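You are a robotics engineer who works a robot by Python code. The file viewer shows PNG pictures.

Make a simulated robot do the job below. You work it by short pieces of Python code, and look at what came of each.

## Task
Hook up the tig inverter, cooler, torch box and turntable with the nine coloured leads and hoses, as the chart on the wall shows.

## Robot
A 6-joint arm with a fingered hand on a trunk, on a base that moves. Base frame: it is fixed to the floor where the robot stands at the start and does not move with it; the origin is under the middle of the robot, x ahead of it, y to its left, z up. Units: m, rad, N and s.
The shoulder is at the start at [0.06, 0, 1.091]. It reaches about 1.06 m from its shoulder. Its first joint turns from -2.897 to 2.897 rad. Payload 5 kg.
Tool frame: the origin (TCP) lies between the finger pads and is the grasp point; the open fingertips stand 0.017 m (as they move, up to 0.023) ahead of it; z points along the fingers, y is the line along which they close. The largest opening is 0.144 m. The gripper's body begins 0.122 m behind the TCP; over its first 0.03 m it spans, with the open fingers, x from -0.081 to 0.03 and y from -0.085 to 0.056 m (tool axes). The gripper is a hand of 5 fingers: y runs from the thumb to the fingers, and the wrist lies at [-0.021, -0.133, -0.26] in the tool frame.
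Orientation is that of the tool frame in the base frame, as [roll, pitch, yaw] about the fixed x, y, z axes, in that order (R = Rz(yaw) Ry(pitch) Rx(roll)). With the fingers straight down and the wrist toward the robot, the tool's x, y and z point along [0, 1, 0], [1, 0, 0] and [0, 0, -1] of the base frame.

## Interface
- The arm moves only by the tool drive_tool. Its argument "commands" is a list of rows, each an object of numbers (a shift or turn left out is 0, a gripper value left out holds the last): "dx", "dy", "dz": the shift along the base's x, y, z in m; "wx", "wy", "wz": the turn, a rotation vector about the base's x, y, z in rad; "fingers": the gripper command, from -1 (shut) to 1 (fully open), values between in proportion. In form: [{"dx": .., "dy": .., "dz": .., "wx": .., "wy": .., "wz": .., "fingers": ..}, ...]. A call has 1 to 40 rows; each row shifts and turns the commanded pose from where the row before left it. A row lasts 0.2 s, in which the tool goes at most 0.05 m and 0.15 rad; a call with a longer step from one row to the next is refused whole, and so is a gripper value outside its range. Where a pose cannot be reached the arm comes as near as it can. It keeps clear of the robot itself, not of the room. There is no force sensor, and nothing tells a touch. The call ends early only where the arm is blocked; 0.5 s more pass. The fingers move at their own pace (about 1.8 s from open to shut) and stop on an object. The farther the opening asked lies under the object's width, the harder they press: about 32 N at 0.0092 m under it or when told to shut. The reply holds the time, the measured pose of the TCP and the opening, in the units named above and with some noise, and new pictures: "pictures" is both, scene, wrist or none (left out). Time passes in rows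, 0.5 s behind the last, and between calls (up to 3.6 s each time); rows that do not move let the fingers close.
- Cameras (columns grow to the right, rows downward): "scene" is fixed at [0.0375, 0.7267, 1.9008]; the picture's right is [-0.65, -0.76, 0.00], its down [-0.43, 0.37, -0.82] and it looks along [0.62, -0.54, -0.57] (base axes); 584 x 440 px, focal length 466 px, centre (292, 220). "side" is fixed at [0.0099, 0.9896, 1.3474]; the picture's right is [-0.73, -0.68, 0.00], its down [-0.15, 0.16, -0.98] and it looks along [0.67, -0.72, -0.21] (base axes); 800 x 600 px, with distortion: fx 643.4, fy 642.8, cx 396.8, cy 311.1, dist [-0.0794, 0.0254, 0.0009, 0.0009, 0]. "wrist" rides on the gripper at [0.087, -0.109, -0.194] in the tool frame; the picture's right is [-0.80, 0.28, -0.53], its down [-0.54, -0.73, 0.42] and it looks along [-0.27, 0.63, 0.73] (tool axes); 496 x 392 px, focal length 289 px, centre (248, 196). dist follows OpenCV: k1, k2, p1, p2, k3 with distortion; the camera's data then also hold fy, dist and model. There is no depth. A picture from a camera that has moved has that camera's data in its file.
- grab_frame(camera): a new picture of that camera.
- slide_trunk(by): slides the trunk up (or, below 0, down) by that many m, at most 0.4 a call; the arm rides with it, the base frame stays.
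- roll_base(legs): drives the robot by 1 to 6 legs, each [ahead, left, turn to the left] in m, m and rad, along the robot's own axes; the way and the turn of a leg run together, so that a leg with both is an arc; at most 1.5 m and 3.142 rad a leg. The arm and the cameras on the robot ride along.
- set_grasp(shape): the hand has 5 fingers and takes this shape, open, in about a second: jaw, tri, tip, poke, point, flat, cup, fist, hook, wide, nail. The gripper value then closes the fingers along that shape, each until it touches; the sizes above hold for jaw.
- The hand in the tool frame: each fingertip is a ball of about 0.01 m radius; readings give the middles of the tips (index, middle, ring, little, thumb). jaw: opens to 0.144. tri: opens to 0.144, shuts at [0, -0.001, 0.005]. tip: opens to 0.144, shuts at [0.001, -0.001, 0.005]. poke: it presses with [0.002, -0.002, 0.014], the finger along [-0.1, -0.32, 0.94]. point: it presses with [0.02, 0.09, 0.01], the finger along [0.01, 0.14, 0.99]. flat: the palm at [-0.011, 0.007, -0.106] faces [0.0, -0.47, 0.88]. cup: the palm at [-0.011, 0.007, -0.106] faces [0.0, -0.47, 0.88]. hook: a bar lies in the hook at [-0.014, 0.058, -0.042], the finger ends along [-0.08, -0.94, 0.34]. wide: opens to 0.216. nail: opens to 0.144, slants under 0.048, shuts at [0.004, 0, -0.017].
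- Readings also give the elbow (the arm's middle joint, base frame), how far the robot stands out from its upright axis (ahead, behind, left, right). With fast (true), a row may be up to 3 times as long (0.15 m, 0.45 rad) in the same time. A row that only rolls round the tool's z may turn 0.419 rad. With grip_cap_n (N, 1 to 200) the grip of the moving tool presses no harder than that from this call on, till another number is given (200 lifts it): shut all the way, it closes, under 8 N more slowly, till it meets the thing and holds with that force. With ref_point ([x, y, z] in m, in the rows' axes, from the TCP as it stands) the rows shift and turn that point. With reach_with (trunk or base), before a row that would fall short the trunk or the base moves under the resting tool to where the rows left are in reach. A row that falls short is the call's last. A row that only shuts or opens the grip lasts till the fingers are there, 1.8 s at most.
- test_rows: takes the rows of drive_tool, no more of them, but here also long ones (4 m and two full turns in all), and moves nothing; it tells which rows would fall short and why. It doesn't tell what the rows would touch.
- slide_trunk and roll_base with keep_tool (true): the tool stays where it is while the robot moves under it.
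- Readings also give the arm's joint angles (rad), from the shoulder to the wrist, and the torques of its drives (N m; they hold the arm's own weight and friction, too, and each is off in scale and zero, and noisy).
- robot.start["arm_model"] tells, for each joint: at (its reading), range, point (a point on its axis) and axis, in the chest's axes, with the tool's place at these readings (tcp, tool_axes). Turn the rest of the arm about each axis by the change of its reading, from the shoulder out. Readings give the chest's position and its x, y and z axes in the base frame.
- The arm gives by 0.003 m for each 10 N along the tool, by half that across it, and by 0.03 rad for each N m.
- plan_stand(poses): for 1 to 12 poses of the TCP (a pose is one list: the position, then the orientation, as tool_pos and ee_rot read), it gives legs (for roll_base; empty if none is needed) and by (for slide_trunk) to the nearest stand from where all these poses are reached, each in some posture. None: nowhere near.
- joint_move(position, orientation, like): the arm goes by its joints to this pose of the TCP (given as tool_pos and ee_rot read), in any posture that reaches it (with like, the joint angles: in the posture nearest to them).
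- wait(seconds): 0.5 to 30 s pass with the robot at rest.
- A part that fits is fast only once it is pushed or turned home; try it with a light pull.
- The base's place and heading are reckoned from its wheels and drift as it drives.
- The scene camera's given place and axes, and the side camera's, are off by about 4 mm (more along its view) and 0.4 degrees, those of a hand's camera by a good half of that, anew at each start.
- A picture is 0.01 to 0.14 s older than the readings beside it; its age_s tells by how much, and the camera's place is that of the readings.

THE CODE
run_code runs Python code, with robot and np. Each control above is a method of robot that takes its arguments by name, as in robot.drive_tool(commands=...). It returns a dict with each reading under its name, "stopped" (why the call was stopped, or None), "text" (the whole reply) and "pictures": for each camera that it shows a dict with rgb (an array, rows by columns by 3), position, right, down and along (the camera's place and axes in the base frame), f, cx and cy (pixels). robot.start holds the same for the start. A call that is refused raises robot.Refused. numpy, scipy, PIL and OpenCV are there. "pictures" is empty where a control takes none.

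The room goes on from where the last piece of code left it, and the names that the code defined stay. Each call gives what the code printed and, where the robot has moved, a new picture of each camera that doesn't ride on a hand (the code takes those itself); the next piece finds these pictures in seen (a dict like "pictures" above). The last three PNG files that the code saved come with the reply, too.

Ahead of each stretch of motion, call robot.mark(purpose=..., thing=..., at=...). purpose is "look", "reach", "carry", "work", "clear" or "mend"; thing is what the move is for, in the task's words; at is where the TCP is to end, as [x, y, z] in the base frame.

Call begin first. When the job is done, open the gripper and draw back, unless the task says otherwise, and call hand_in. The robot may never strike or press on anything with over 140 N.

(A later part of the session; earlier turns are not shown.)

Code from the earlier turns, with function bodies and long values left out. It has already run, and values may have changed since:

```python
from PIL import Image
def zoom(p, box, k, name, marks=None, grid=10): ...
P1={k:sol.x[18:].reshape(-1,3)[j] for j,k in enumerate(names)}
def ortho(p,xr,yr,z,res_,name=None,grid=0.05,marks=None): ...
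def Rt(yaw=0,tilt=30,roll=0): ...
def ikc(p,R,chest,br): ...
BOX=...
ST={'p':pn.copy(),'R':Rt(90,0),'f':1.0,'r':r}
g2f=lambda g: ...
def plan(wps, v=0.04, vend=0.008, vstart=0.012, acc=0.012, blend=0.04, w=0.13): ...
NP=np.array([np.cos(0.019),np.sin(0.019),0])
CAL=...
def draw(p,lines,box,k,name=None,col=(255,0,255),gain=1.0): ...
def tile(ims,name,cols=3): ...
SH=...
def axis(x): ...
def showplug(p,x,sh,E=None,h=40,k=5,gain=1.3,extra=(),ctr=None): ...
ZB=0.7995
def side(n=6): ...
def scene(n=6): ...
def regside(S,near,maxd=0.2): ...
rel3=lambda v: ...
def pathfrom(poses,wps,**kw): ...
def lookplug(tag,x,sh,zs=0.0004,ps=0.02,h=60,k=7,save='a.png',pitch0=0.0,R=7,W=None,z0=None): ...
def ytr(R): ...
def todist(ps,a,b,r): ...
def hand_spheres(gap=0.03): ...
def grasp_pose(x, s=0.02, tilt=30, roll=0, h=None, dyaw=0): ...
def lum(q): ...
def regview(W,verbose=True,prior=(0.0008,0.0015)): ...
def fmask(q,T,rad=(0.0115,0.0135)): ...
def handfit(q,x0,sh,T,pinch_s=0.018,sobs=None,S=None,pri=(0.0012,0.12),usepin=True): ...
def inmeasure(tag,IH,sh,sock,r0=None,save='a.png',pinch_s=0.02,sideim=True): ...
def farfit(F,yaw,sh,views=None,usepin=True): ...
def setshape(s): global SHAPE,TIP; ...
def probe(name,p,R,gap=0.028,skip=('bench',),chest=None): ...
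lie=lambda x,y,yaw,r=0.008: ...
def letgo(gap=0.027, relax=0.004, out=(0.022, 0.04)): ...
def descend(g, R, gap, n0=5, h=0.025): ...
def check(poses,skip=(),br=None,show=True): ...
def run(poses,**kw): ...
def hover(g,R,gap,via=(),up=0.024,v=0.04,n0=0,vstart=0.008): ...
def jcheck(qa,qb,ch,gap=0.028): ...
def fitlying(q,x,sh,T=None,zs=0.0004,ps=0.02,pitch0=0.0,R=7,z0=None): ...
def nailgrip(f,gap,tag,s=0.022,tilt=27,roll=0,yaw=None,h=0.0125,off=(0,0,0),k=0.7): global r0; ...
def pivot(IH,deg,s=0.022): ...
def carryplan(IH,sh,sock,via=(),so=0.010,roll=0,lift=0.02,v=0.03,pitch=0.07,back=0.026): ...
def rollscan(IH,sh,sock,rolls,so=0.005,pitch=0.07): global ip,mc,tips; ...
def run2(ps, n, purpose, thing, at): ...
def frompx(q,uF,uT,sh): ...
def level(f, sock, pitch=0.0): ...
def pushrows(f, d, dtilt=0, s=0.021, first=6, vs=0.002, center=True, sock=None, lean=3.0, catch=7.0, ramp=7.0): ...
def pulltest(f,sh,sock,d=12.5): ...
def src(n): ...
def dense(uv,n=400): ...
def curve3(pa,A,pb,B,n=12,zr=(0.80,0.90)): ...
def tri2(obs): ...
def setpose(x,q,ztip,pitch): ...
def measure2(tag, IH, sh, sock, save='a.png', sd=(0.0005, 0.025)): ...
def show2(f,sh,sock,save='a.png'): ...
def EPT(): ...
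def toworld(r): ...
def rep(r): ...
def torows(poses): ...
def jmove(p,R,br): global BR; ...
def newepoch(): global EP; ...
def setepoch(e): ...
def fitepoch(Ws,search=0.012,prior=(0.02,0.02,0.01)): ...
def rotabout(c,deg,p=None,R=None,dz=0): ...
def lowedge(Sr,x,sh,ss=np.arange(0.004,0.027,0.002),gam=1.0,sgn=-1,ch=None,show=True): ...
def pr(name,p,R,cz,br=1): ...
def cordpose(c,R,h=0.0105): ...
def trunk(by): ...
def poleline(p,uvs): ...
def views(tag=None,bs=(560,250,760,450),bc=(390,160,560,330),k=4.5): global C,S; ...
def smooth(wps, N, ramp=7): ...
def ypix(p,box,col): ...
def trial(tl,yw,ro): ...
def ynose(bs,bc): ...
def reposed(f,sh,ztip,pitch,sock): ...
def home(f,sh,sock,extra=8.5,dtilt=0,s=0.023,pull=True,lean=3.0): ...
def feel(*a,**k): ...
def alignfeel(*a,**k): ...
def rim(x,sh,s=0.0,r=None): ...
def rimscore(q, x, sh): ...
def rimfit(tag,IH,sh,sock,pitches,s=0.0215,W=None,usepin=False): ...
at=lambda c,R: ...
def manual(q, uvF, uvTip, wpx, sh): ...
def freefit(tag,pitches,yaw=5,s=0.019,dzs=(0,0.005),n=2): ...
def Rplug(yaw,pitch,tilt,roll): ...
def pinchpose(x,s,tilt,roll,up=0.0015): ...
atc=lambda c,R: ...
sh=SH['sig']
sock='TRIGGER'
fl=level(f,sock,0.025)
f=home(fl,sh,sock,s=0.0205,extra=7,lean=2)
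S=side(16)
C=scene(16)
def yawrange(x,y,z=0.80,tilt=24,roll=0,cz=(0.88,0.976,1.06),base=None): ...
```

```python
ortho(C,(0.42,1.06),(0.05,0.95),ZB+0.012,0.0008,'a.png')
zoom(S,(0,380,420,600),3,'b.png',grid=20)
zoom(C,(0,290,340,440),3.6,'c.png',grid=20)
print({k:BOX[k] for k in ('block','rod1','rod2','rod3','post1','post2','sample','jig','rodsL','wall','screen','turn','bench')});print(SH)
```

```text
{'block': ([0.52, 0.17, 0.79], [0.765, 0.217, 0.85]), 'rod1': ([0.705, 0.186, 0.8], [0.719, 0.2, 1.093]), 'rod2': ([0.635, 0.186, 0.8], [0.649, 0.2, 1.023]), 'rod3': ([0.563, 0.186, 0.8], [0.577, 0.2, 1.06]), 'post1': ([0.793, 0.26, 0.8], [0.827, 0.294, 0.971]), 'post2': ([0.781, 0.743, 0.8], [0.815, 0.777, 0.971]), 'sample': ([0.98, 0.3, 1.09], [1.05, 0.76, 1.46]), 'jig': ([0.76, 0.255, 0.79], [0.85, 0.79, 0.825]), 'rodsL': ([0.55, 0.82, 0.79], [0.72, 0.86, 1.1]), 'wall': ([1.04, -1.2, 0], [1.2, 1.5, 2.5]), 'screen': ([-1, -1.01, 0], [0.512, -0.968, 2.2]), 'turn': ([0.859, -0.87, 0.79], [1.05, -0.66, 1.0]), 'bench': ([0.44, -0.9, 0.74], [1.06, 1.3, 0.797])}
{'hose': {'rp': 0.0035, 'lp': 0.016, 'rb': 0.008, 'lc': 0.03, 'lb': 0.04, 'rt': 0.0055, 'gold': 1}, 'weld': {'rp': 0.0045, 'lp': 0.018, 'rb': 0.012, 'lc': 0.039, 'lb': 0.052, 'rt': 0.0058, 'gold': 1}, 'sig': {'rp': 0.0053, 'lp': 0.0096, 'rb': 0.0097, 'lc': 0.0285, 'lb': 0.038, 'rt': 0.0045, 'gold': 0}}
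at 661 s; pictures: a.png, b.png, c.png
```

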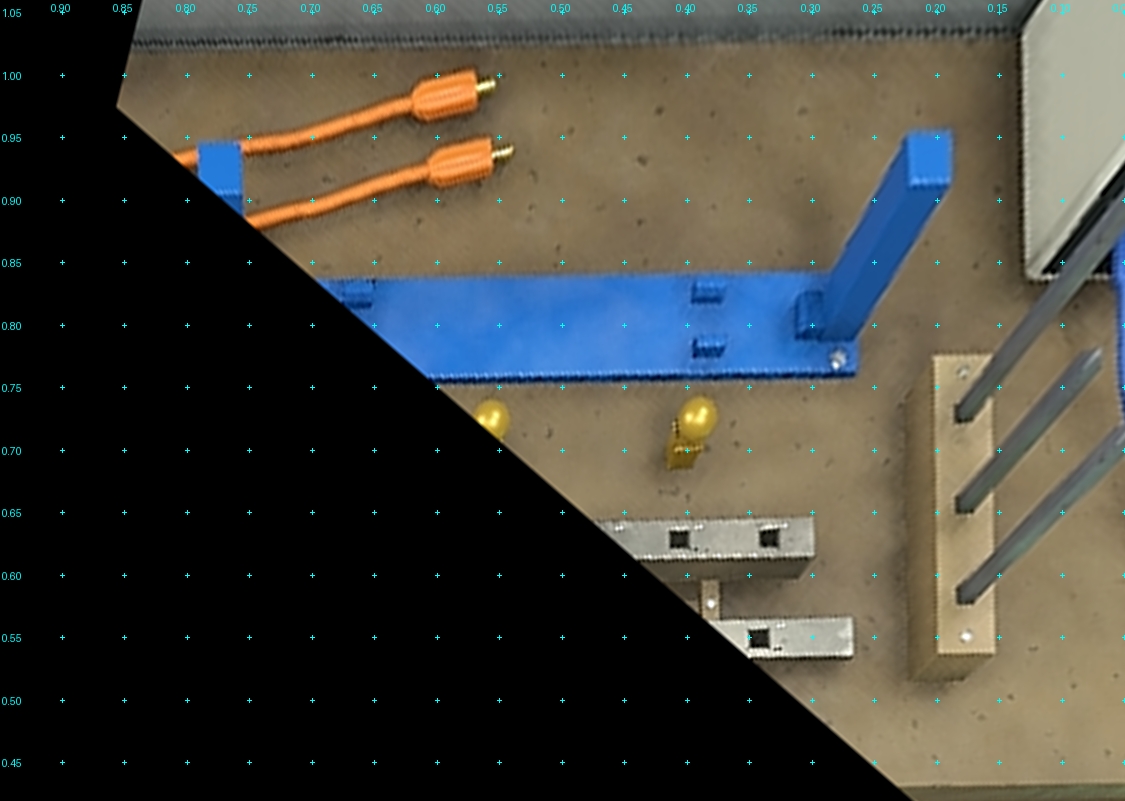

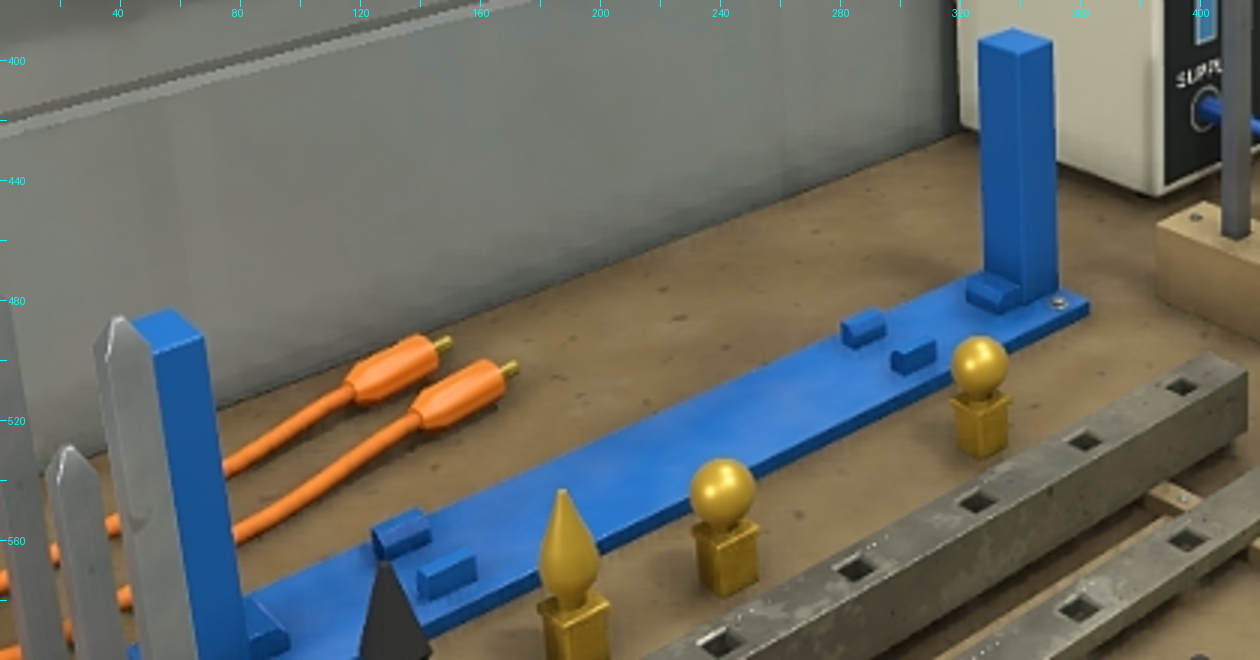

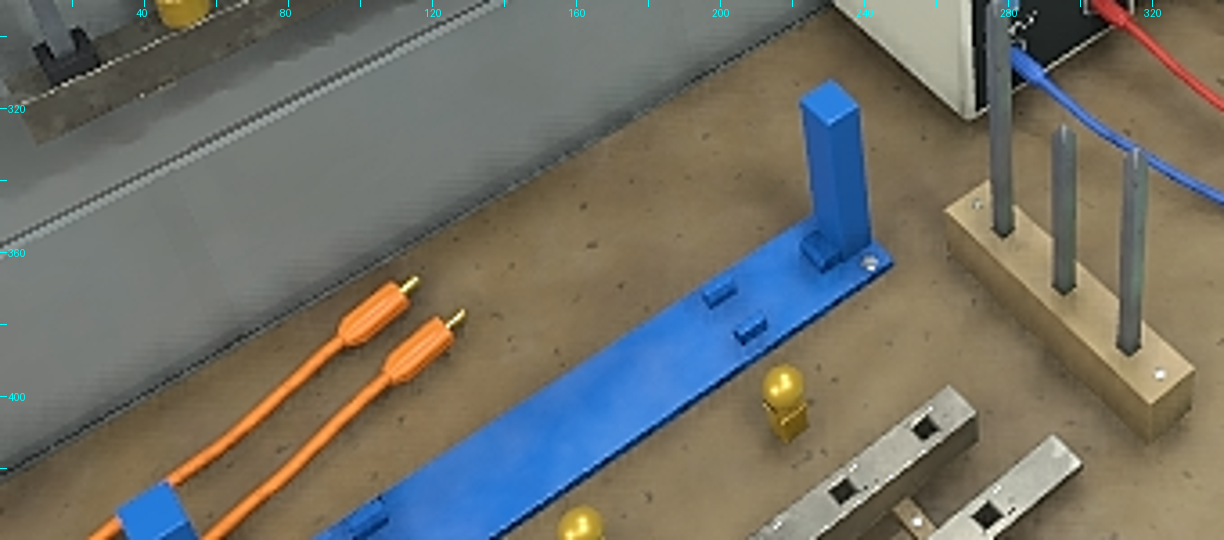

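```python
fp=farfit((0.745,-0.572),52,SH['sig']);tile(fp['ims'],'a.png',2)
xp=fp['x'].copy()
g,R=grasp_pose(xp,s=0.021,tilt=24,roll=0,h=0.0105)
cz=(0.90,0.976,1.06)
pr('p1',g,R,cz)
for p,yw,ti,ro in (((0.74,-0.62,1.1),30,24,0),((0.74,-0.64,1.42),10,30,10),((0.74,-0.64,1.42),0,24,0),((0.74,-0.64,1.42),-20,24,0),((0.62,-0.46,1.42),-40,24,0),((0.50,-0.30,1.42),-60,24,0),((0.50,-0.30,1.42),-80,24,0),((0.50,-0.30,1.42),-80,10,0),((0.49,-0.45,1.25),-80,24,0),((0.49,-0.6,1.05),-80,24,0),((0.50,-0.75,0.9),-65,24,0),((0.58,-0.825,0.8),-30,24,0)):
    pr('d',np.array(p),Rt(yw,ti,ro),cz)
# neighbours at the grasp
HS=hand_spheres(0.0295);Cc=HS[:,:3]@R.T+g
def dseg(a,b,r):
    a=np.array(a);b=np.array(b);d=b-a;t=np.clip((Cc-a)@d/(d@d),0,1);v=np.linalg.norm(Cc-a-t[:,None]*d,axis=1)-HS[:,3]-r;return round(v.min(),4),int(v.argmin())
print('p2',dseg((0.718,-0.628,0.809),(0.75,-0.645,0.809),0.0097),'yellow',dseg((0.58,-0.51,0.804),(0.70,-0.515,0.806),0.004),dseg((0.70,-0.515,0.806),(0.80,-0.508,0.859),0.004),'grey',dseg(P1['TRIGGER'],P1['TRIGGER']-NP*0.045,0.01))
check([(g,R,g2f(0.03))],skip=('bench',))
```

```text
[ 0.7434 -0.568   0.809   0.9102  0.0011] yaw 52.2 [0.32, 0.13]
p1       [ 0.73 -0.58  0.8 ] [52.2 24.   0. ] el 1.97 J4  0.55 J5 0.28 J6 -0.19   | el 2.02 J4  1.37 J5 0.16 J6 -0.96   | el 2.02 J4  2.35 J5 0.24 J6 -1.99  
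d        [ 0.74 -0.62  1.1 ] [30. 24. -0.] el 1.37 J4 -0.52 J5 1.11 J6  0.65   | el 1.59 J4 -0.49 J5 0.89 J6  0.78   | el 1.76 J4 -0.50 J5 0.66 J6  0.93  
d        [ 0.74 -0.64  1.42] [10. 30. 10.] none                                 | none                                 | none                                
d        [ 0.74 -0.64  1.42] [ 0. 24. -0.] none                                 | none                                 | none                                
d        [ 0.74 -0.64  1.42] [-20.  24.   0.] none                                 | none                                 | none                                
d        [ 0.62 -0.46  1.42] [-40.  24.  -0.] none                                 | none                                 | none                                
d        [ 0.5  -0.3   1.42] [-60.  24.  -0.] none                                 | none                                 | none                                
d        [ 0.5  -0.3   1.42] [-80.  24.  -0.] none                                 | none                                 | none                                
d        [ 0.5  -0.3   1.42] [-80.  10.   0.] none                                 | none                                 | none                                
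d        [ 0.49 -0.45  1.25] [-80.  24.  -0.] none                                 | none                                 | none                                
d        [ 0.49 -0.6   1.05] [-80.  24.  -0.] none                                 | el 1.65 J4 -1.50 J5 2.51 J6  2.02   | el 1.80 J4 -1.25 J5 2.20 J6  2.33  
d        [ 0.5  -0.75  0.9 ] [-65.  24.  -0.] el 1.81 J4 -1.28 J5 1.81 J6  2.13   | el 1.91 J4 -1.21 J5 1.63 J6  2.32   | el 1.97 J4 -1.18 J5 1.45 J6  2.53  
d        [ 0.58 -0.82  0.8 ] [-30.  24.   0.] el 1.94 J4 -1.23 J5 0.99 J6  2.13   | el 1.99 J4 -1.34 J5 0.89 J6  2.37   | el 1.99 J4 -1.50 J5 0.81 J6  2.63  
p2 (np.float64(-0.0059), 30) yellow (np.float64(0.023), 10) (np.float64(0.0253), 10) grey (np.float64(0.141), 15)
rows 1 clear (0.065, 'inv', 3, 0) J4 1.37..1.37 J5 0.16..0.16 J6 -0.96..-0.96 elbow 2.02..2.02 maxstep 0.00
at 661 s; pictures: a.png
```

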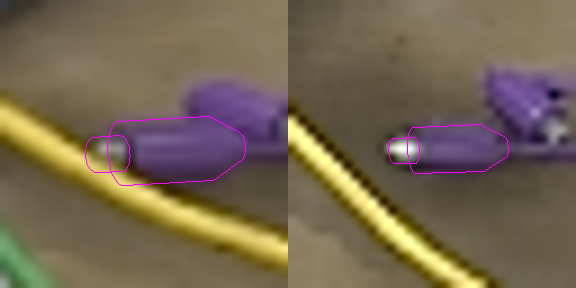

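```python
xp[:2]-=axis(xp)[:2]*0.002
cz=(0.88,0.93,0.976,1.06)
for ti,ro in((18,0),(12,0),(6,0),(0,0),(12,-5),(6,-5)):
    g,R=grasp_pose(xp,s=0.019,tilt=ti,roll=ro,h=0.0105);pr('p1',g,R,cz)
    Cc=HS[:,:3]@R.T+g;print('   p2',dseg((0.718,-0.628,0.809),(0.75,-0.645,0.809),0.0097),check([(g,R,g2f(0.03))],skip=('bench',),show=False)[0])
cz=(0.976,1.06,1.12)
for p,yw,ti,ro in (((0.72,-0.62,1.40),10,44,22),((0.72,-0.62,1.40),10,55,0),((0.70,-0.62,1.40),-10,60,0),((0.62,-0.46,1.42),-30,60,0),((0.52,-0.30,1.42),0,44,22),((0.52,-0.30,1.42),0,60,0),((0.52,-0.30,1.42),-30,60,0),((0.52,-0.30,1.42),-30,44,22),((0.52,-0.30,1.42),-60,44,30),((0.50,-0.45,1.28),-30,44,22),((0.50,-0.45,1.28),-60,44,22),((0.49,-0.6,1.1),-60,30,10),((0.49,-0.6,1.1),-40,30,10)):
    pr('d',np.array(p),Rt(yw,ti,ro),cz)
```

```text
p1       [ 0.73 -0.58  0.8 ] [52.2 18.   0. ] el 1.92 J4  0.02 J5 0.36 J6  0.26   | el 1.96 J4  0.11 J5 0.23 J6  0.23   | el 1.99 J4  0.33 J5 0.11 J6  0.07   | el 2.00 J4  2.75 J5 0.11 J6 -2.35  
   p2 (np.float64(-0.0018), 30) (0.0628, 'inv', 3, 0)
p1       [ 0.73 -0.58  0.8 ] [52.2 12.   0. ] el 1.88 J4 -0.31 J5 0.44 J6  0.50   | el 1.93 J4 -0.35 J5 0.31 J6  0.61   | el 1.96 J4 -0.48 J5 0.20 J6  0.80   | el 1.97 J4 -1.87 J5 0.09 J6  2.26  
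   p2 (np.float64(0.0024), 30) (0.0605, 'inv', 3, 0)
p1       [ 0.73 -0.59  0.8 ] [52.2  6.   0. ] el 1.84 J4 -0.54 J5 0.54 J6  0.63   | el 1.89 J4 -0.62 J5 0.42 J6  0.78   | el 1.92 J4 -0.76 J5 0.33 J6  0.99   | el 1.94 J4 -1.37 J5 0.21 J6  1.67  
   p2 (np.float64(0.0067), 30) (0.0583, 'inv', 3, 0)
p1       [ 0.73 -0.59  0.8 ] [52.2 -0.   0. ] el 1.80 J4 -0.71 J5 0.65 J6  0.69   | el 1.85 J4 -0.79 J5 0.55 J6  0.85   | el 1.88 J4 -0.91 J5 0.46 J6  1.03   | el 1.90 J4 -1.29 J5 0.35 J6  1.49  
   p2 (np.float64(0.011), 30) (0.056, 'inv', 3, 0)
p1       [ 0.73 -0.58  0.8 ] [52.2 12.  -5. ] el 1.95 J4 -0.48 J5 0.32 J6  0.73   | el 2.00 J4 -0.72 J5 0.20 J6  1.03   | el 2.02 J4 -1.31 J5 0.13 J6  1.67   | el 2.03 J4 -2.57 J5 0.21 J6  2.89  
   p2 (np.float64(0.006), 30) (0.0631, 'inv', 3, 0)
p1       [ 0.73 -0.59  0.8 ] [52.2  6.  -5. ] el 1.91 J4 -0.73 J5 0.44 J6  0.87   | el 1.96 J4 -0.92 J5 0.34 J6  1.12   | el 1.99 J4 -1.23 J5 0.27 J6  1.48   | el 2.00 J4 -2.00 J5 0.27 J6  2.27  
   p2 (np.float64(0.0103), 30) (0.0609, 'inv', 3, 0)
d        [ 0.72 -0.62  1.4 ] [10. 44. 22.] none                                 | el 1.03 J4 -0.44 J5 1.52 J6  0.96   | el 1.29 J4 -0.36 J5 1.30 J6  1.04  
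d        [ 0.72 -0.62  1.4 ] [10. 55.  0.] el 1.21 J4 -0.63 J5 1.09 J6  1.22   | el 1.54 J4 -0.63 J5 0.85 J6  1.41   | el 1.72 J4 -0.67 J5 0.69 J6  1.55  
d        [ 0.7  -0.62  1.4 ] [-10.  60.  -0.] el 1.29 J4 -1.23 J5 1.32 J6  1.75   | el 1.59 J4 -1.27 J5 1.16 J6  2.00   | el 1.77 J4 -1.33 J5 1.06 J6  2.18  
d        [ 0.62 -0.46  1.42] [-30.  60.  -0.] el 1.06 J4 -2.16 J5 2.40 J6  1.56   | el 1.41 J4 -2.00 J5 2.25 J6  1.88   | el 1.60 J4 -1.91 J5 2.16 J6  2.08  
d        [ 0.52 -0.3   1.42] [ 0. 44. 22.] el 0.97 J4 -1.71 J5 2.49 J6  1.31   | el 1.40 J4 -1.44 J5 2.16 J6  1.70   | el 1.62 J4 -1.33 J5 1.99 J6  1.90  
d        [ 0.52 -0.3   1.42] [ 0. 60. -0.] el 1.39 J4 -2.10 J5 2.33 J6  1.60   | el 1.69 J4 -1.97 J5 2.21 J6  1.88   | el 1.87 J4 -1.89 J5 2.12 J6  2.06  
d        [ 0.52 -0.3   1.42] [-30.  60.  -0.] none                                 | none                                 | none                                
d        [ 0.52 -0.3   1.42] [-30.  44.  22.] none                                 | none                                 | el 1.38 J4 -1.83 J5 2.62 J6  1.94  
d        [ 0.52 -0.3   1.42] [-60.  44.  30.] none                                 | none                                 | none                                
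d        [ 0.5  -0.45  1.28] [-30.  44.  22.] el 1.62 J4 -1.55 J5 2.27 J6  1.93   | el 1.89 J4 -1.39 J5 2.04 J6  2.19   | el 2.06 J4 -1.31 J5 1.88 J6  2.36  
d        [ 0.5  -0.45  1.28] [-60.  44.  22.] none                                 | el 1.65 J4 -1.70 J5 2.57 J6  2.29   | el 1.81 J4 -1.50 J5 2.34 J6  2.55  
d        [ 0.49 -0.6   1.1 ] [-60.  30.  10.] el 1.83 J4 -1.36 J5 2.13 J6  2.09   | el 2.02 J4 -1.22 J5 1.88 J6  2.35   | el 2.12 J4 -1.15 J5 1.71 J6  2.51  
d        [ 0.49 -0.6   1.1 ] [-40.  30.  10.] el 1.98 J4 -1.24 J5 1.82 J6  1.94   | el 2.17 J4 -1.17 J5 1.61 J6  2.17   | el 2.29 J4 -1.14 J5 1.45 J6  2.34
at 661 s; pictures: none, as the robot has not moved
```

```python
g,R=grasp_pose(xp,s=0.019,tilt=4,roll=0,h=0.0105);gap=0.0295
ps,w1_,w2_=letgo()
back=-R[:,0]*[1,1,0];back/=np.linalg.norm(back)
ps=pathfrom(ps,[w1_,w2_,(np.array([0.755,-0.555,0.94]),Rt(22,12,14),gap),(g+back*0.004+[0,0,0.064],R,gap),(g+back*0.001+[0,0,0.027],R,gap,0.012)],v=0.035,vstart=0.006,vend=0.005,w=0.14)
b_,qs=check(ps[2:],skip=('bench',));print(len(ps))
for i,(p,R_,f_) in enumerate(ps):print(i,p.round(3),ytr(R_),round((f_+1)*0.072,3))
print(todist(ps[5:],P1['TRIGGER'],P1['TRIGGER']-NP*0.042,0.01),todist(ps[4:],P1['TRIGGER']-NP*0.04,np.array([0.66,-0.33,0.81]),0.003),todist(ps,np.array((0.70,-0.515,0.806)),np.array((0.80,-0.508,0.859)),0.004))
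```

```text
rows 16 clear (0.0103, 'inv', 10, 0) J4 -0.73..-0.53 J5 0.42..1.22 J6 0.76..1.46 elbow 1.33..1.89 maxstep 0.13
18
0 [ 0.832 -0.465  0.921] [-0.9 20.  28. ] 0.0
1 [ 0.832 -0.465  0.921] [-0.9 20.  28. ] 0.027
2 [ 0.826 -0.469  0.929] [-0.9 20.  28. ] 0.027
3 [ 0.819 -0.473  0.937] [-0.9 20.  28. ] 0.027
4 [ 0.806 -0.479  0.947] [-0.9 20.  28. ] 0.027
5 [ 0.791 -0.492  0.953] [ 2.  19.3 26.1] 0.027
6 [ 0.781 -0.51   0.949] [ 7.8 17.6 22.4] 0.028
7 [ 0.77  -0.529  0.945] [13.6 15.5 18.8] 0.029
8 [ 0.76  -0.546  0.94 ] [19.5 13.1 15.4] 0.029
9 [ 0.752 -0.558  0.929] [25.7 11.4 12. ] 0.03
10 [ 0.745 -0.567  0.912] [32.3 10.1  8.7] 0.03
11 [ 0.739 -0.574  0.894] [38.9  8.4  5.5] 0.03
12 [ 0.732 -0.581  0.877] [45.5  6.3  2.7] 0.03
13 [ 0.728 -0.586  0.864] [50.3  4.7  0.7] 0.03
14 [ 0.727 -0.588  0.854] [52.2  4.   0. ] 0.03
15 [ 0.727 -0.588  0.843] [52.2  4.   0. ] 0.03
16 [ 0.727 -0.587  0.832] [52.2  4.   0. ] 0.03
17 [ 0.728 -0.586  0.822] [52.2  4.   0. ] 0.03
0.0244 0.0234 0.038
at 661 s; pictures: none, as the robot has not moved
```

```python
robot.mark(purpose='clear',thing='grey lead plug in INVERTER TRIGGER',at=[round(float(v),3) for v in ps[4][0]])
r=run2(ps,5,'reach','plug of the purple lead, which lies in the way of the low sockets',g)
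f=lookplug('p1_h',xp,sh,h=70,k=6)
Image.fromarray(f['W']['rgb']).resize((992,784),Image.BICUBIC).save('b.png')
S=side(10);xs=np.r_[P1['TRIGGER'],CAL['ang'],0];Sr,_=regside(S,P1['TRIGGER']);xs2=np.r_[P1['SWITCH'],CAL['ang'],0]
tile([showplug(Sr,xs,sh,None,h=16,k=16),showplug(Sr,xs2,sh,None,h=16,k=16),showplug(Sr,np.r_[P1['PUMP'],CAL['ang'],0],sh,None,h=16,k=16)],'c.png',3)
```

```text
t 663.5 pos [0.8047, -0.4804, 0.946] err mm [-1.3 -1.2 -1. ] rot err [ 0.001  0.002 -0.002] gap 0.0286 stopped None
t 666.4 pos [0.725, -0.5866, 0.8236] err mm [-2.9 -0.3  1.1] rot err [-0.001  0.004  0.002] gap 0.0297 stopped None
reg ['IPURGE', 'PLUS', 'EARTH', 'AUTO', 'START'] ex [ 0.1  0.6 -0.1 -2.4  0.5 -3.1] px 0.16
plug [ 0.7437 -0.5703  0.8088  0.9014  0.0216] yaw 51.6 moved [ 1.5 -0.8 -0.3] [0.11] arm err [-3.3 -0.9  1. ]
at 666 s; pictures: scene, side, a.png, b.png, c.png
```

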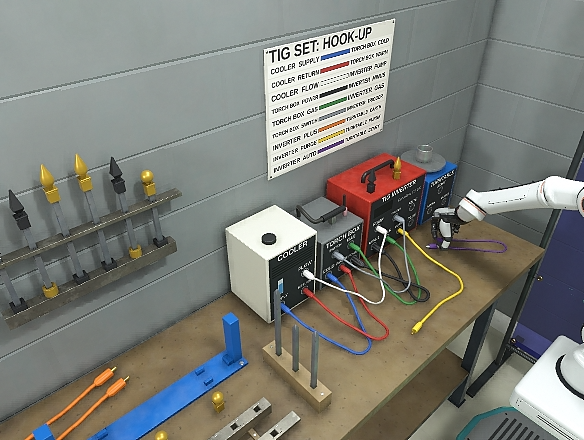

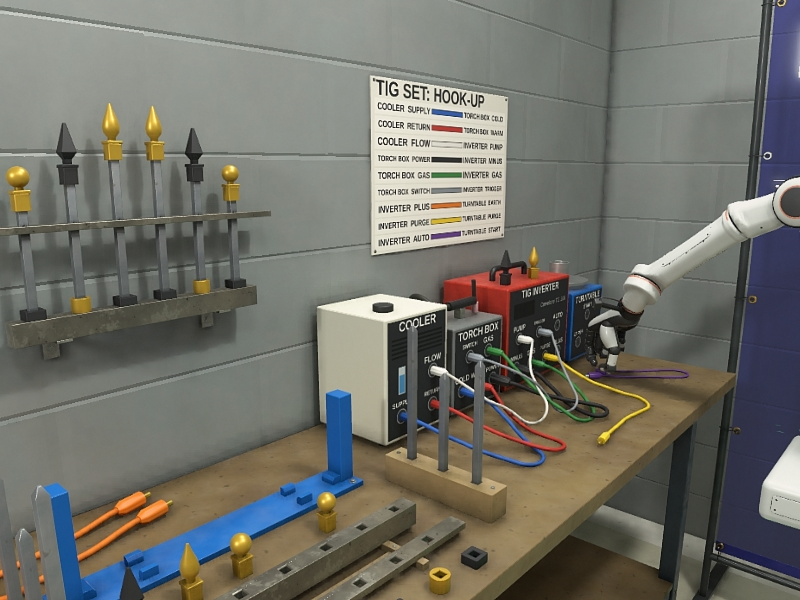

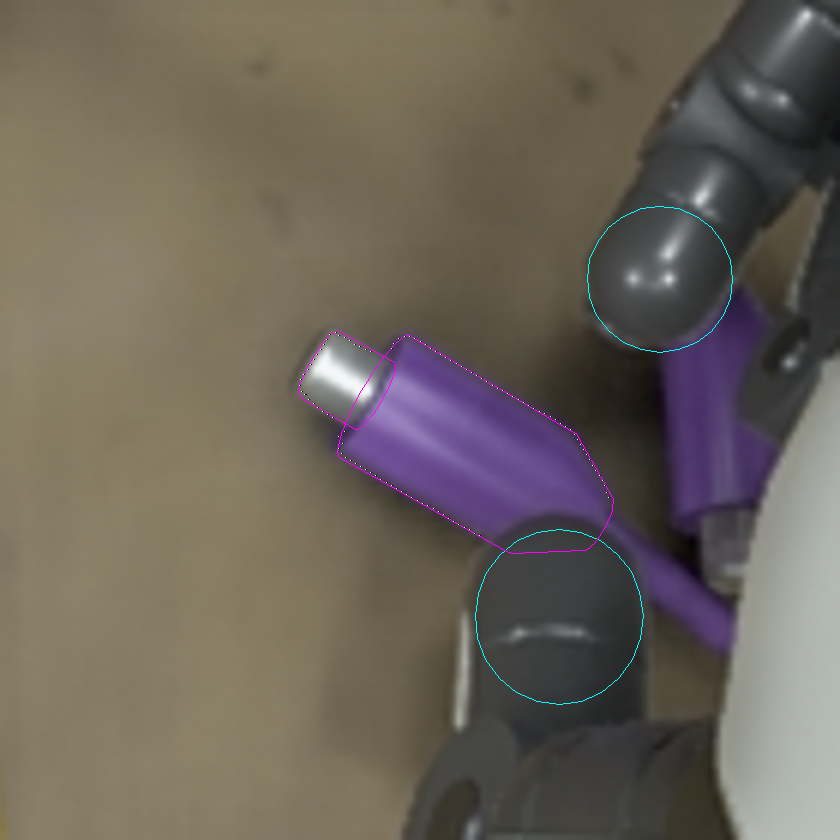

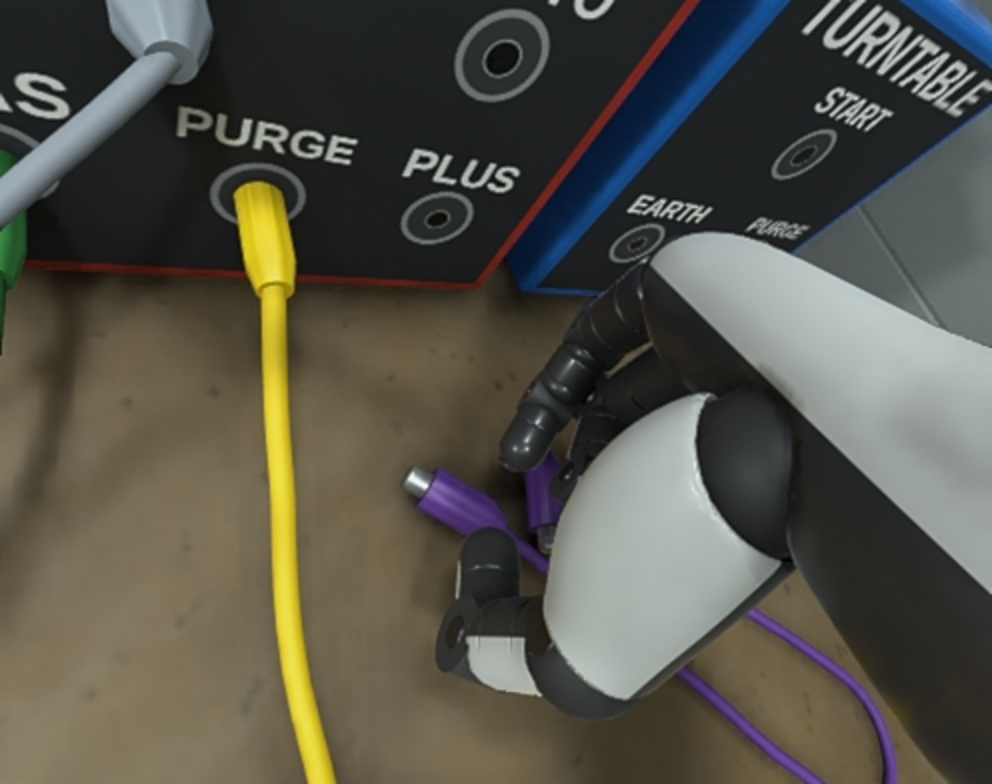

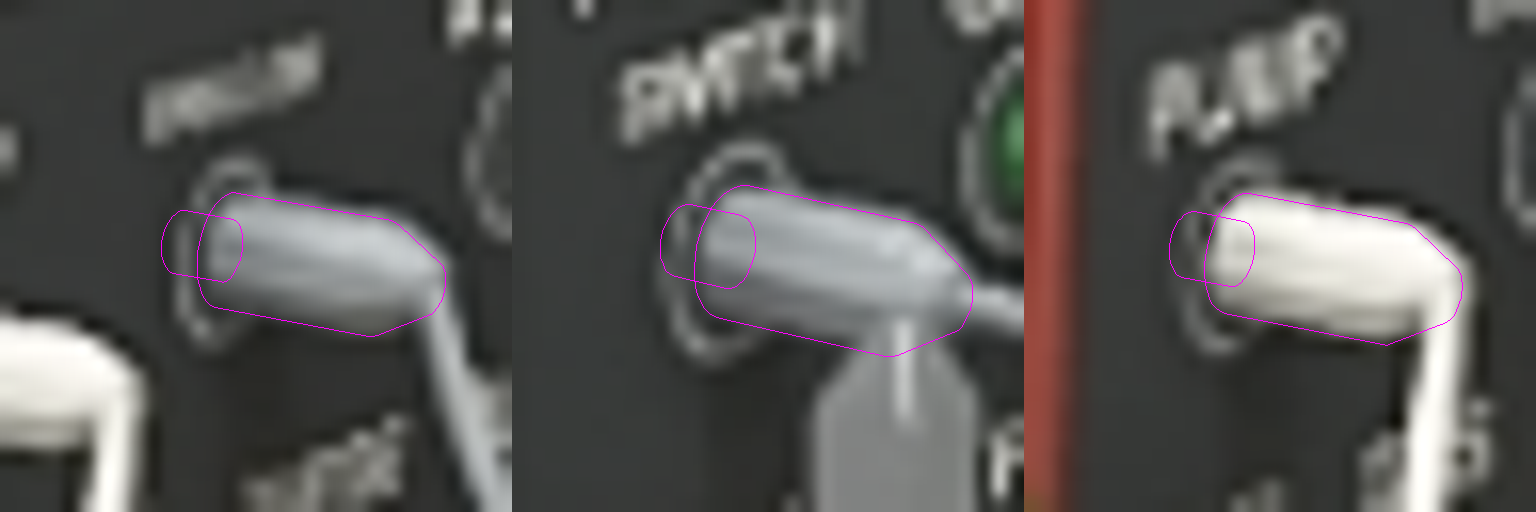

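```python
fg=nailgrip(f,gap,'p1_g',s=0.0195,tilt=4,roll=0,yaw=51.6,h=0.0105)
```

```text
rows 5 clear (0.0546, 'inv', 3, 2) J4 -0.84..-0.76 J5 0.37..0.41 J6 0.92..1.03 elbow 1.89..1.90 maxstep 0.05
t 668.7 pos [0.7291, -0.5865, 0.7946] err mm [-2.8 -0.6  2.3] rot err [-0.     0.001  0.003] gap 0.0147 stopped None
tips [[0.0043, 0.0171, -0.0159], [0.0027, -0.02, -0.0169]] force [ 2.6 -0.7  1.6]
reg ['IPURGE', 'PLUS', 'EARTH', 'TPURGE', 'START'] ex [-0.7  0.4 -0.6  1.4 -0.2 -1.6] px 0.16
plug [ 0.7429 -0.5697  0.8081  0.851   0.0094] yaw 48.8 moved [-0.8  0.6 -0.7] [0.24] arm err [-3.3 -0.6  1.6]
tips over bench mm [10.6 11.5]
IH [ 23.    0.8 -12.6] [0.9968 0.0514 0.0608]
at 669 s; pictures: scene, side, a.png
```

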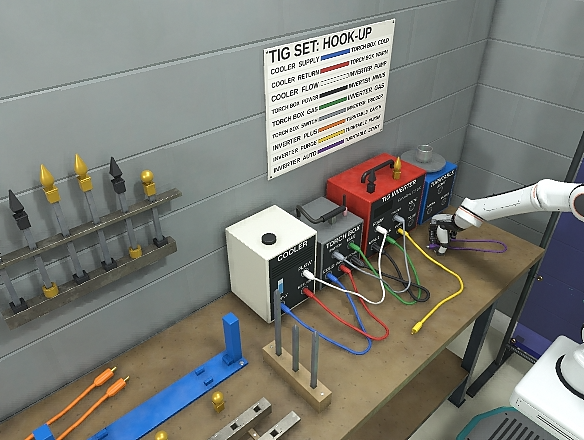

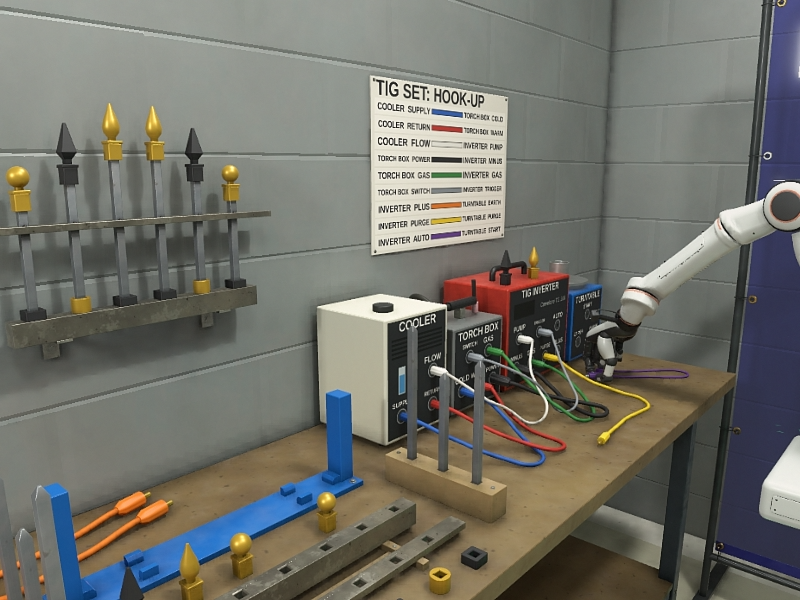

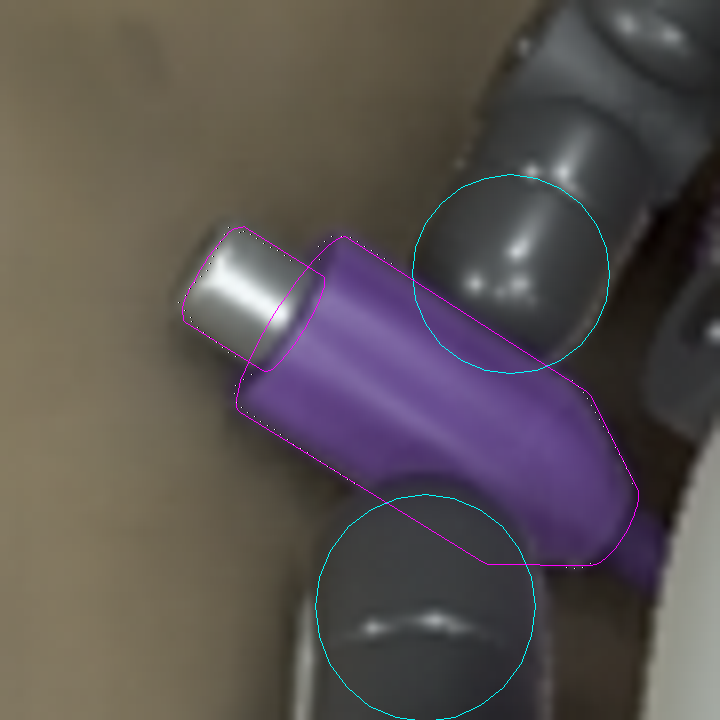

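```python
IHp=fg['IH'];p0=ST['p'].copy()
ps=plan([(p0+[0,0,0.025],None,None,0.01),(np.array([0.715,-0.615,1.0]),Rt(34,22,0)),(np.array([0.715,-0.635,1.25]),Rt(22,45,0)),(np.array([0.715,-0.635,1.425]),Rt(18,56,0),None,0.025)],v=0.04,vstart=0.005,vend=0.006,acc=0.008)
b_,qs=check(ps[2:]);print(len(ps),qs[:,1].min())
print(robot.test_rows(commands=torows(ps))['text'][:200])
```

```text
rows 22 clear (0.0256, 'bench', 8, 0) J4 -0.75..-0.26 J5 0.42..1.10 J6 0.78..0.91 elbow 1.11..1.89 maxstep 0.07
24 -0.1064881556598456
every row is in reach
fingertips at the last pose, as now bent (base frame): [[0.709, -0.652, 1.436], [0.653, -0.647, 1.452], [0.631, -0.649, 1.439], [0.614, -0.653, 1.431], [0.696, -0.617, 1.436]]
at 669 s; pictures: scene, side
```

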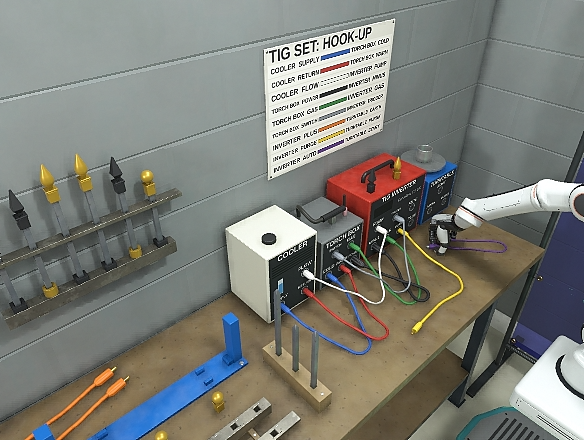

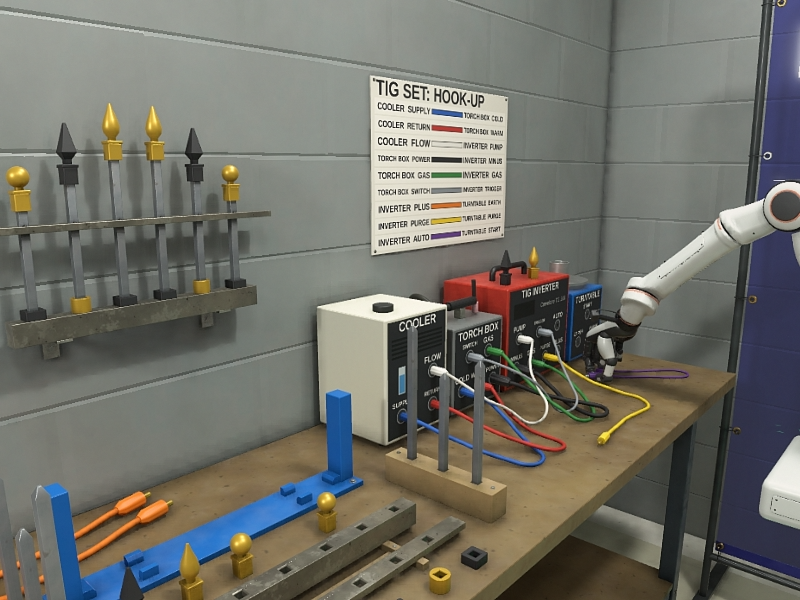

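```python
robot.mark(purpose='carry',thing='purple lead to the front strip of the bench, out of the way of the low sockets',at=[0.58,-0.825,0.80])
r=run(ps,grip_cap_n=200)
S=side(4);C=scene(4);zoom(S,(520,100,720,420),3,'a.png',grid=20);zoom(C,(400,60,584,300),4,'b.png',grid=20)
print(r['fingertips'])
```

```text
t 674.0 pos [0.7147, -0.6371, 1.4256] err mm [-0.3 -2.1  0.6] rot err [-0.003 -0.005  0.006] gap 0.0131 stopped None
[[0.0057, 0.0153, -0.0168], [-0.0117, -0.0022, -0.0834], [-0.0349, -0.0056, -0.0927], [-0.0532, -0.0079, -0.0996], [0.0034, -0.0167, -0.0184]]
at 675 s; pictures: scene, side, a.png, b.png
```

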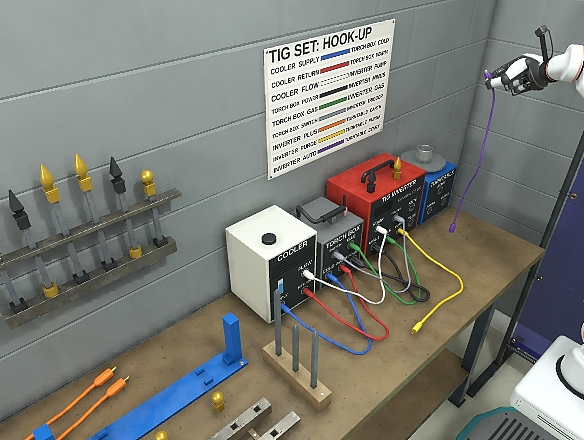

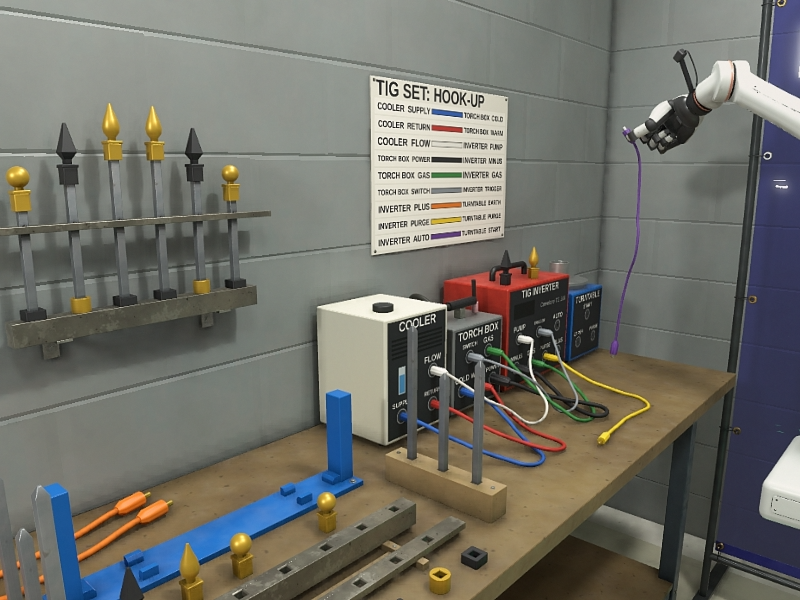

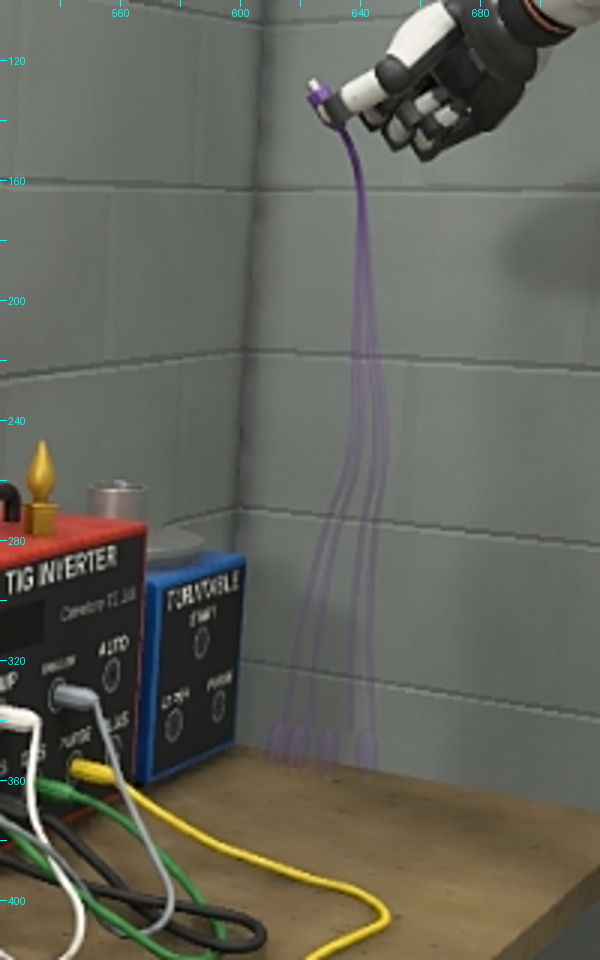

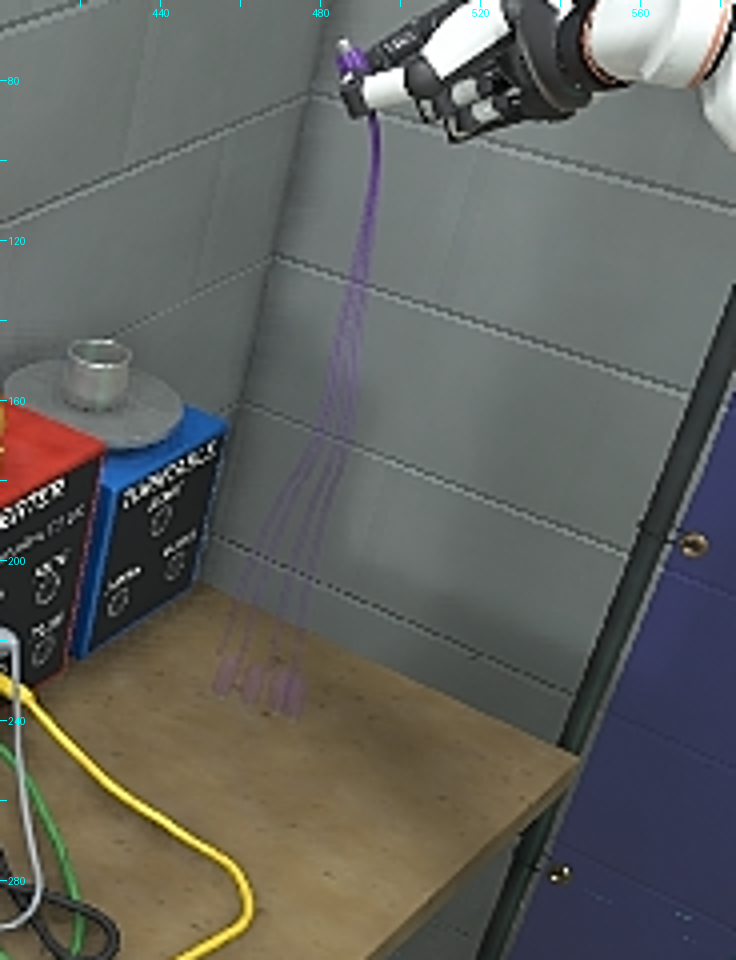

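```python
def purple_low(p,box):
    im=p['rgb'].astype(float)[box[1]:box[3],box[0]:box[2]];s=np.minimum(im[...,0]*1.1,im[...,2])-im[...,1];m=(s>18)&(im[...,2]>im[...,0])
    ys,xs=np.nonzero(m)
    if len(ys)<5:return None
    y1=ys.max();k=ys>y1-9;return np.array([xs[k].mean()+box[0]+.5,ys[k].mean()+box[1]+.5])
def track(n,bs,bc,fn=purple_low):
    out=[]
    for i in range(n):
        a=side(1);b=scene(1);ua=fn(a,bs);ub=fn(b,bc)
        if ua is None or ub is None:continue
        X,e=tri2([(a,ua),(b,ub)]);out.append(np.r_[X,ua,ub])
    return np.array(out)
T_=track(24,(570,300,700,400),(430,190,520,270));print(T_.round(3));print(T_.mean(0))
```

```text
[[  0.695  -0.656   0.869 624.125 352.016 454.202 229.415]
 [  0.685  -0.66    0.868 620.803 351.227 462.52  232.357]
 [  0.65   -0.664   0.87  636.384 353.109 469.755 235.287]
 [  0.665  -0.657   0.87  636.113 353.968 461.    232.5  ]
 [  0.693  -0.654   0.869 623.675 352.103 454.919 230.128]
 [  0.687  -0.656   0.869 620.097 351.157 461.043 232.217]
 [  0.654  -0.663   0.869 634.146 353.177 468.804 235.196]
 [  0.656  -0.657   0.87  636.833 353.833 464.544 234.122]
 [  0.685  -0.648   0.872 625.803 352.227 455.919 231.128]
 [  0.699  -0.672   0.862 620.258 351.887 458.8   230.12 ]
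 [  0.665  -0.677   0.865 632.844 352.91  467.913 233.261]
 [  0.655  -0.664   0.871 638.291 353.067 466.109 233.435]
 [  0.682  -0.655   0.869 628.5   353.048 457.33  231.245]
 [  0.691  -0.658   0.869 620.803 351.227 459.261 231.283]
 [  0.666  -0.67    0.868 630.187 352.037 467.56  233.42 ]
 [  0.658  -0.664   0.871 637.054 353.131 465.52  233.357]
 [  0.674  -0.654   0.871 630.823 352.984 459.656 232.167]
 [  0.687  -0.663   0.867 623.823 351.984 459.862 231.351]
 [  0.675  -0.665   0.868 628.333 352.076 463.521 232.415]
 [  0.672  -0.667   0.866 630.944 352.992 463.333 232.458]
 [  0.675  -0.665   0.867 629.72  352.907 462.261 232.326]
 [  0.676  -0.665   0.867 628.967 352.817 462.261 232.326]
 [  0.676  -0.666   0.866 629.    352.952 462.261 232.326]
 [  0.676  -0.666   0.866 629.    352.952 462.261 232.326]]
[  0.675   -0.6618   0.8684 629.0219 352.5745 462.109  232.3402]
at 686 s; pictures: none, as the robot has not moved
```

```python
Rh=ST['R'].copy()
ps=smooth([(np.array([0.565,-0.47,1.425]),Rh),(np.array([0.536,-0.226,1.42]),Rh)],22)
check(ps);r=run(ps)
T_=track(10,(540,370,700,470),(380,260,480,360));print(T_.round(3));print(T_.mean(0))
```

```text
rows 22 clear (0.2516, 'screen', 53, 0) J4 -1.76..-0.32 J5 1.09..2.01 J6 0.91..1.61 elbow 1.13..1.51 maxstep 0.14
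t 691.0 pos [0.5345, -0.2271, 1.4198] err mm [-1.5 -1.1 -0.2] rot err [-0.003 -0.001  0.002] gap 0.013 stopped None
[[  0.636  -0.332   0.71  541.5   450.5   438.318 314.318]
 [  0.635  -0.326   0.711 541.5   450.5   436.962 315.115]
 [  0.63   -0.318   0.715 541.5   450.5   436.926 316.148]
 [  0.63   -0.318   0.715 541.5   450.5   436.926 316.148]
 [  0.63   -0.318   0.715 541.5   450.5   436.926 316.148]
 [  0.63   -0.318   0.715 541.5   450.5   436.926 316.148]
 [  0.63   -0.318   0.715 541.5   450.5   436.926 316.148]
 [  0.63   -0.318   0.715 541.5   450.5   436.926 316.148]
 [  0.63   -0.318   0.715 541.5   450.5   436.926 316.148]
 [  0.63   -0.318   0.715 541.5   450.5   436.926 316.148]]
[  0.6315  -0.3206   0.7145 541.5    450.5    437.0687 315.8619]
at 692 s; pictures: scene, side
```

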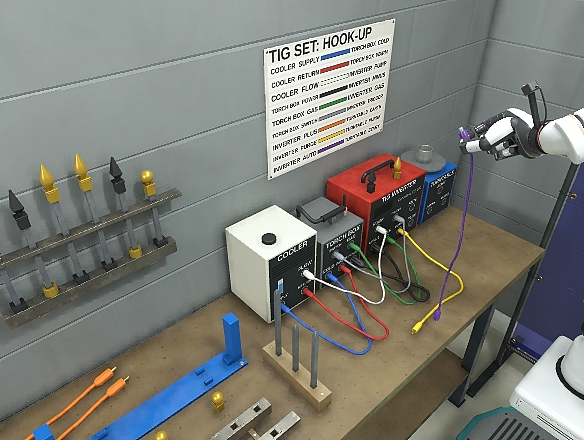

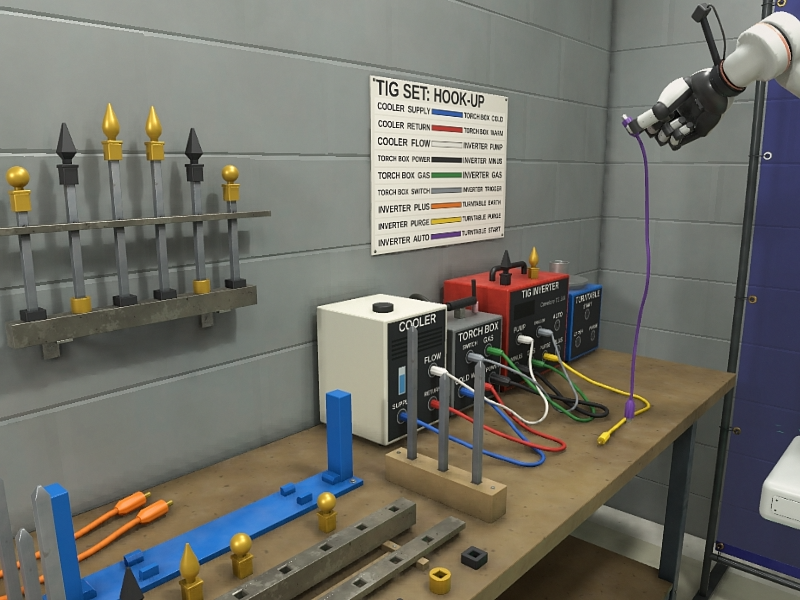

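```python
T_=track(1,(600,370,680,450),(415,280,470,340));print(T_.round(3))
S=side(4);C=scene(4)
tile([draw(S,[],(605,385,655,435),12),draw(C,[],(412,290,462,340),12)],'a.png',2)
print(tri2([(S,(629,423)),(C,(436,322))]))
```

```text
[[  0.494  -0.245   0.858 629.486 414.007 436.926 316.148]]
(array([ 0.4904, -0.2381,  0.8412]), [0.24, 0.17])
at 692 s; pictures: a.png
```

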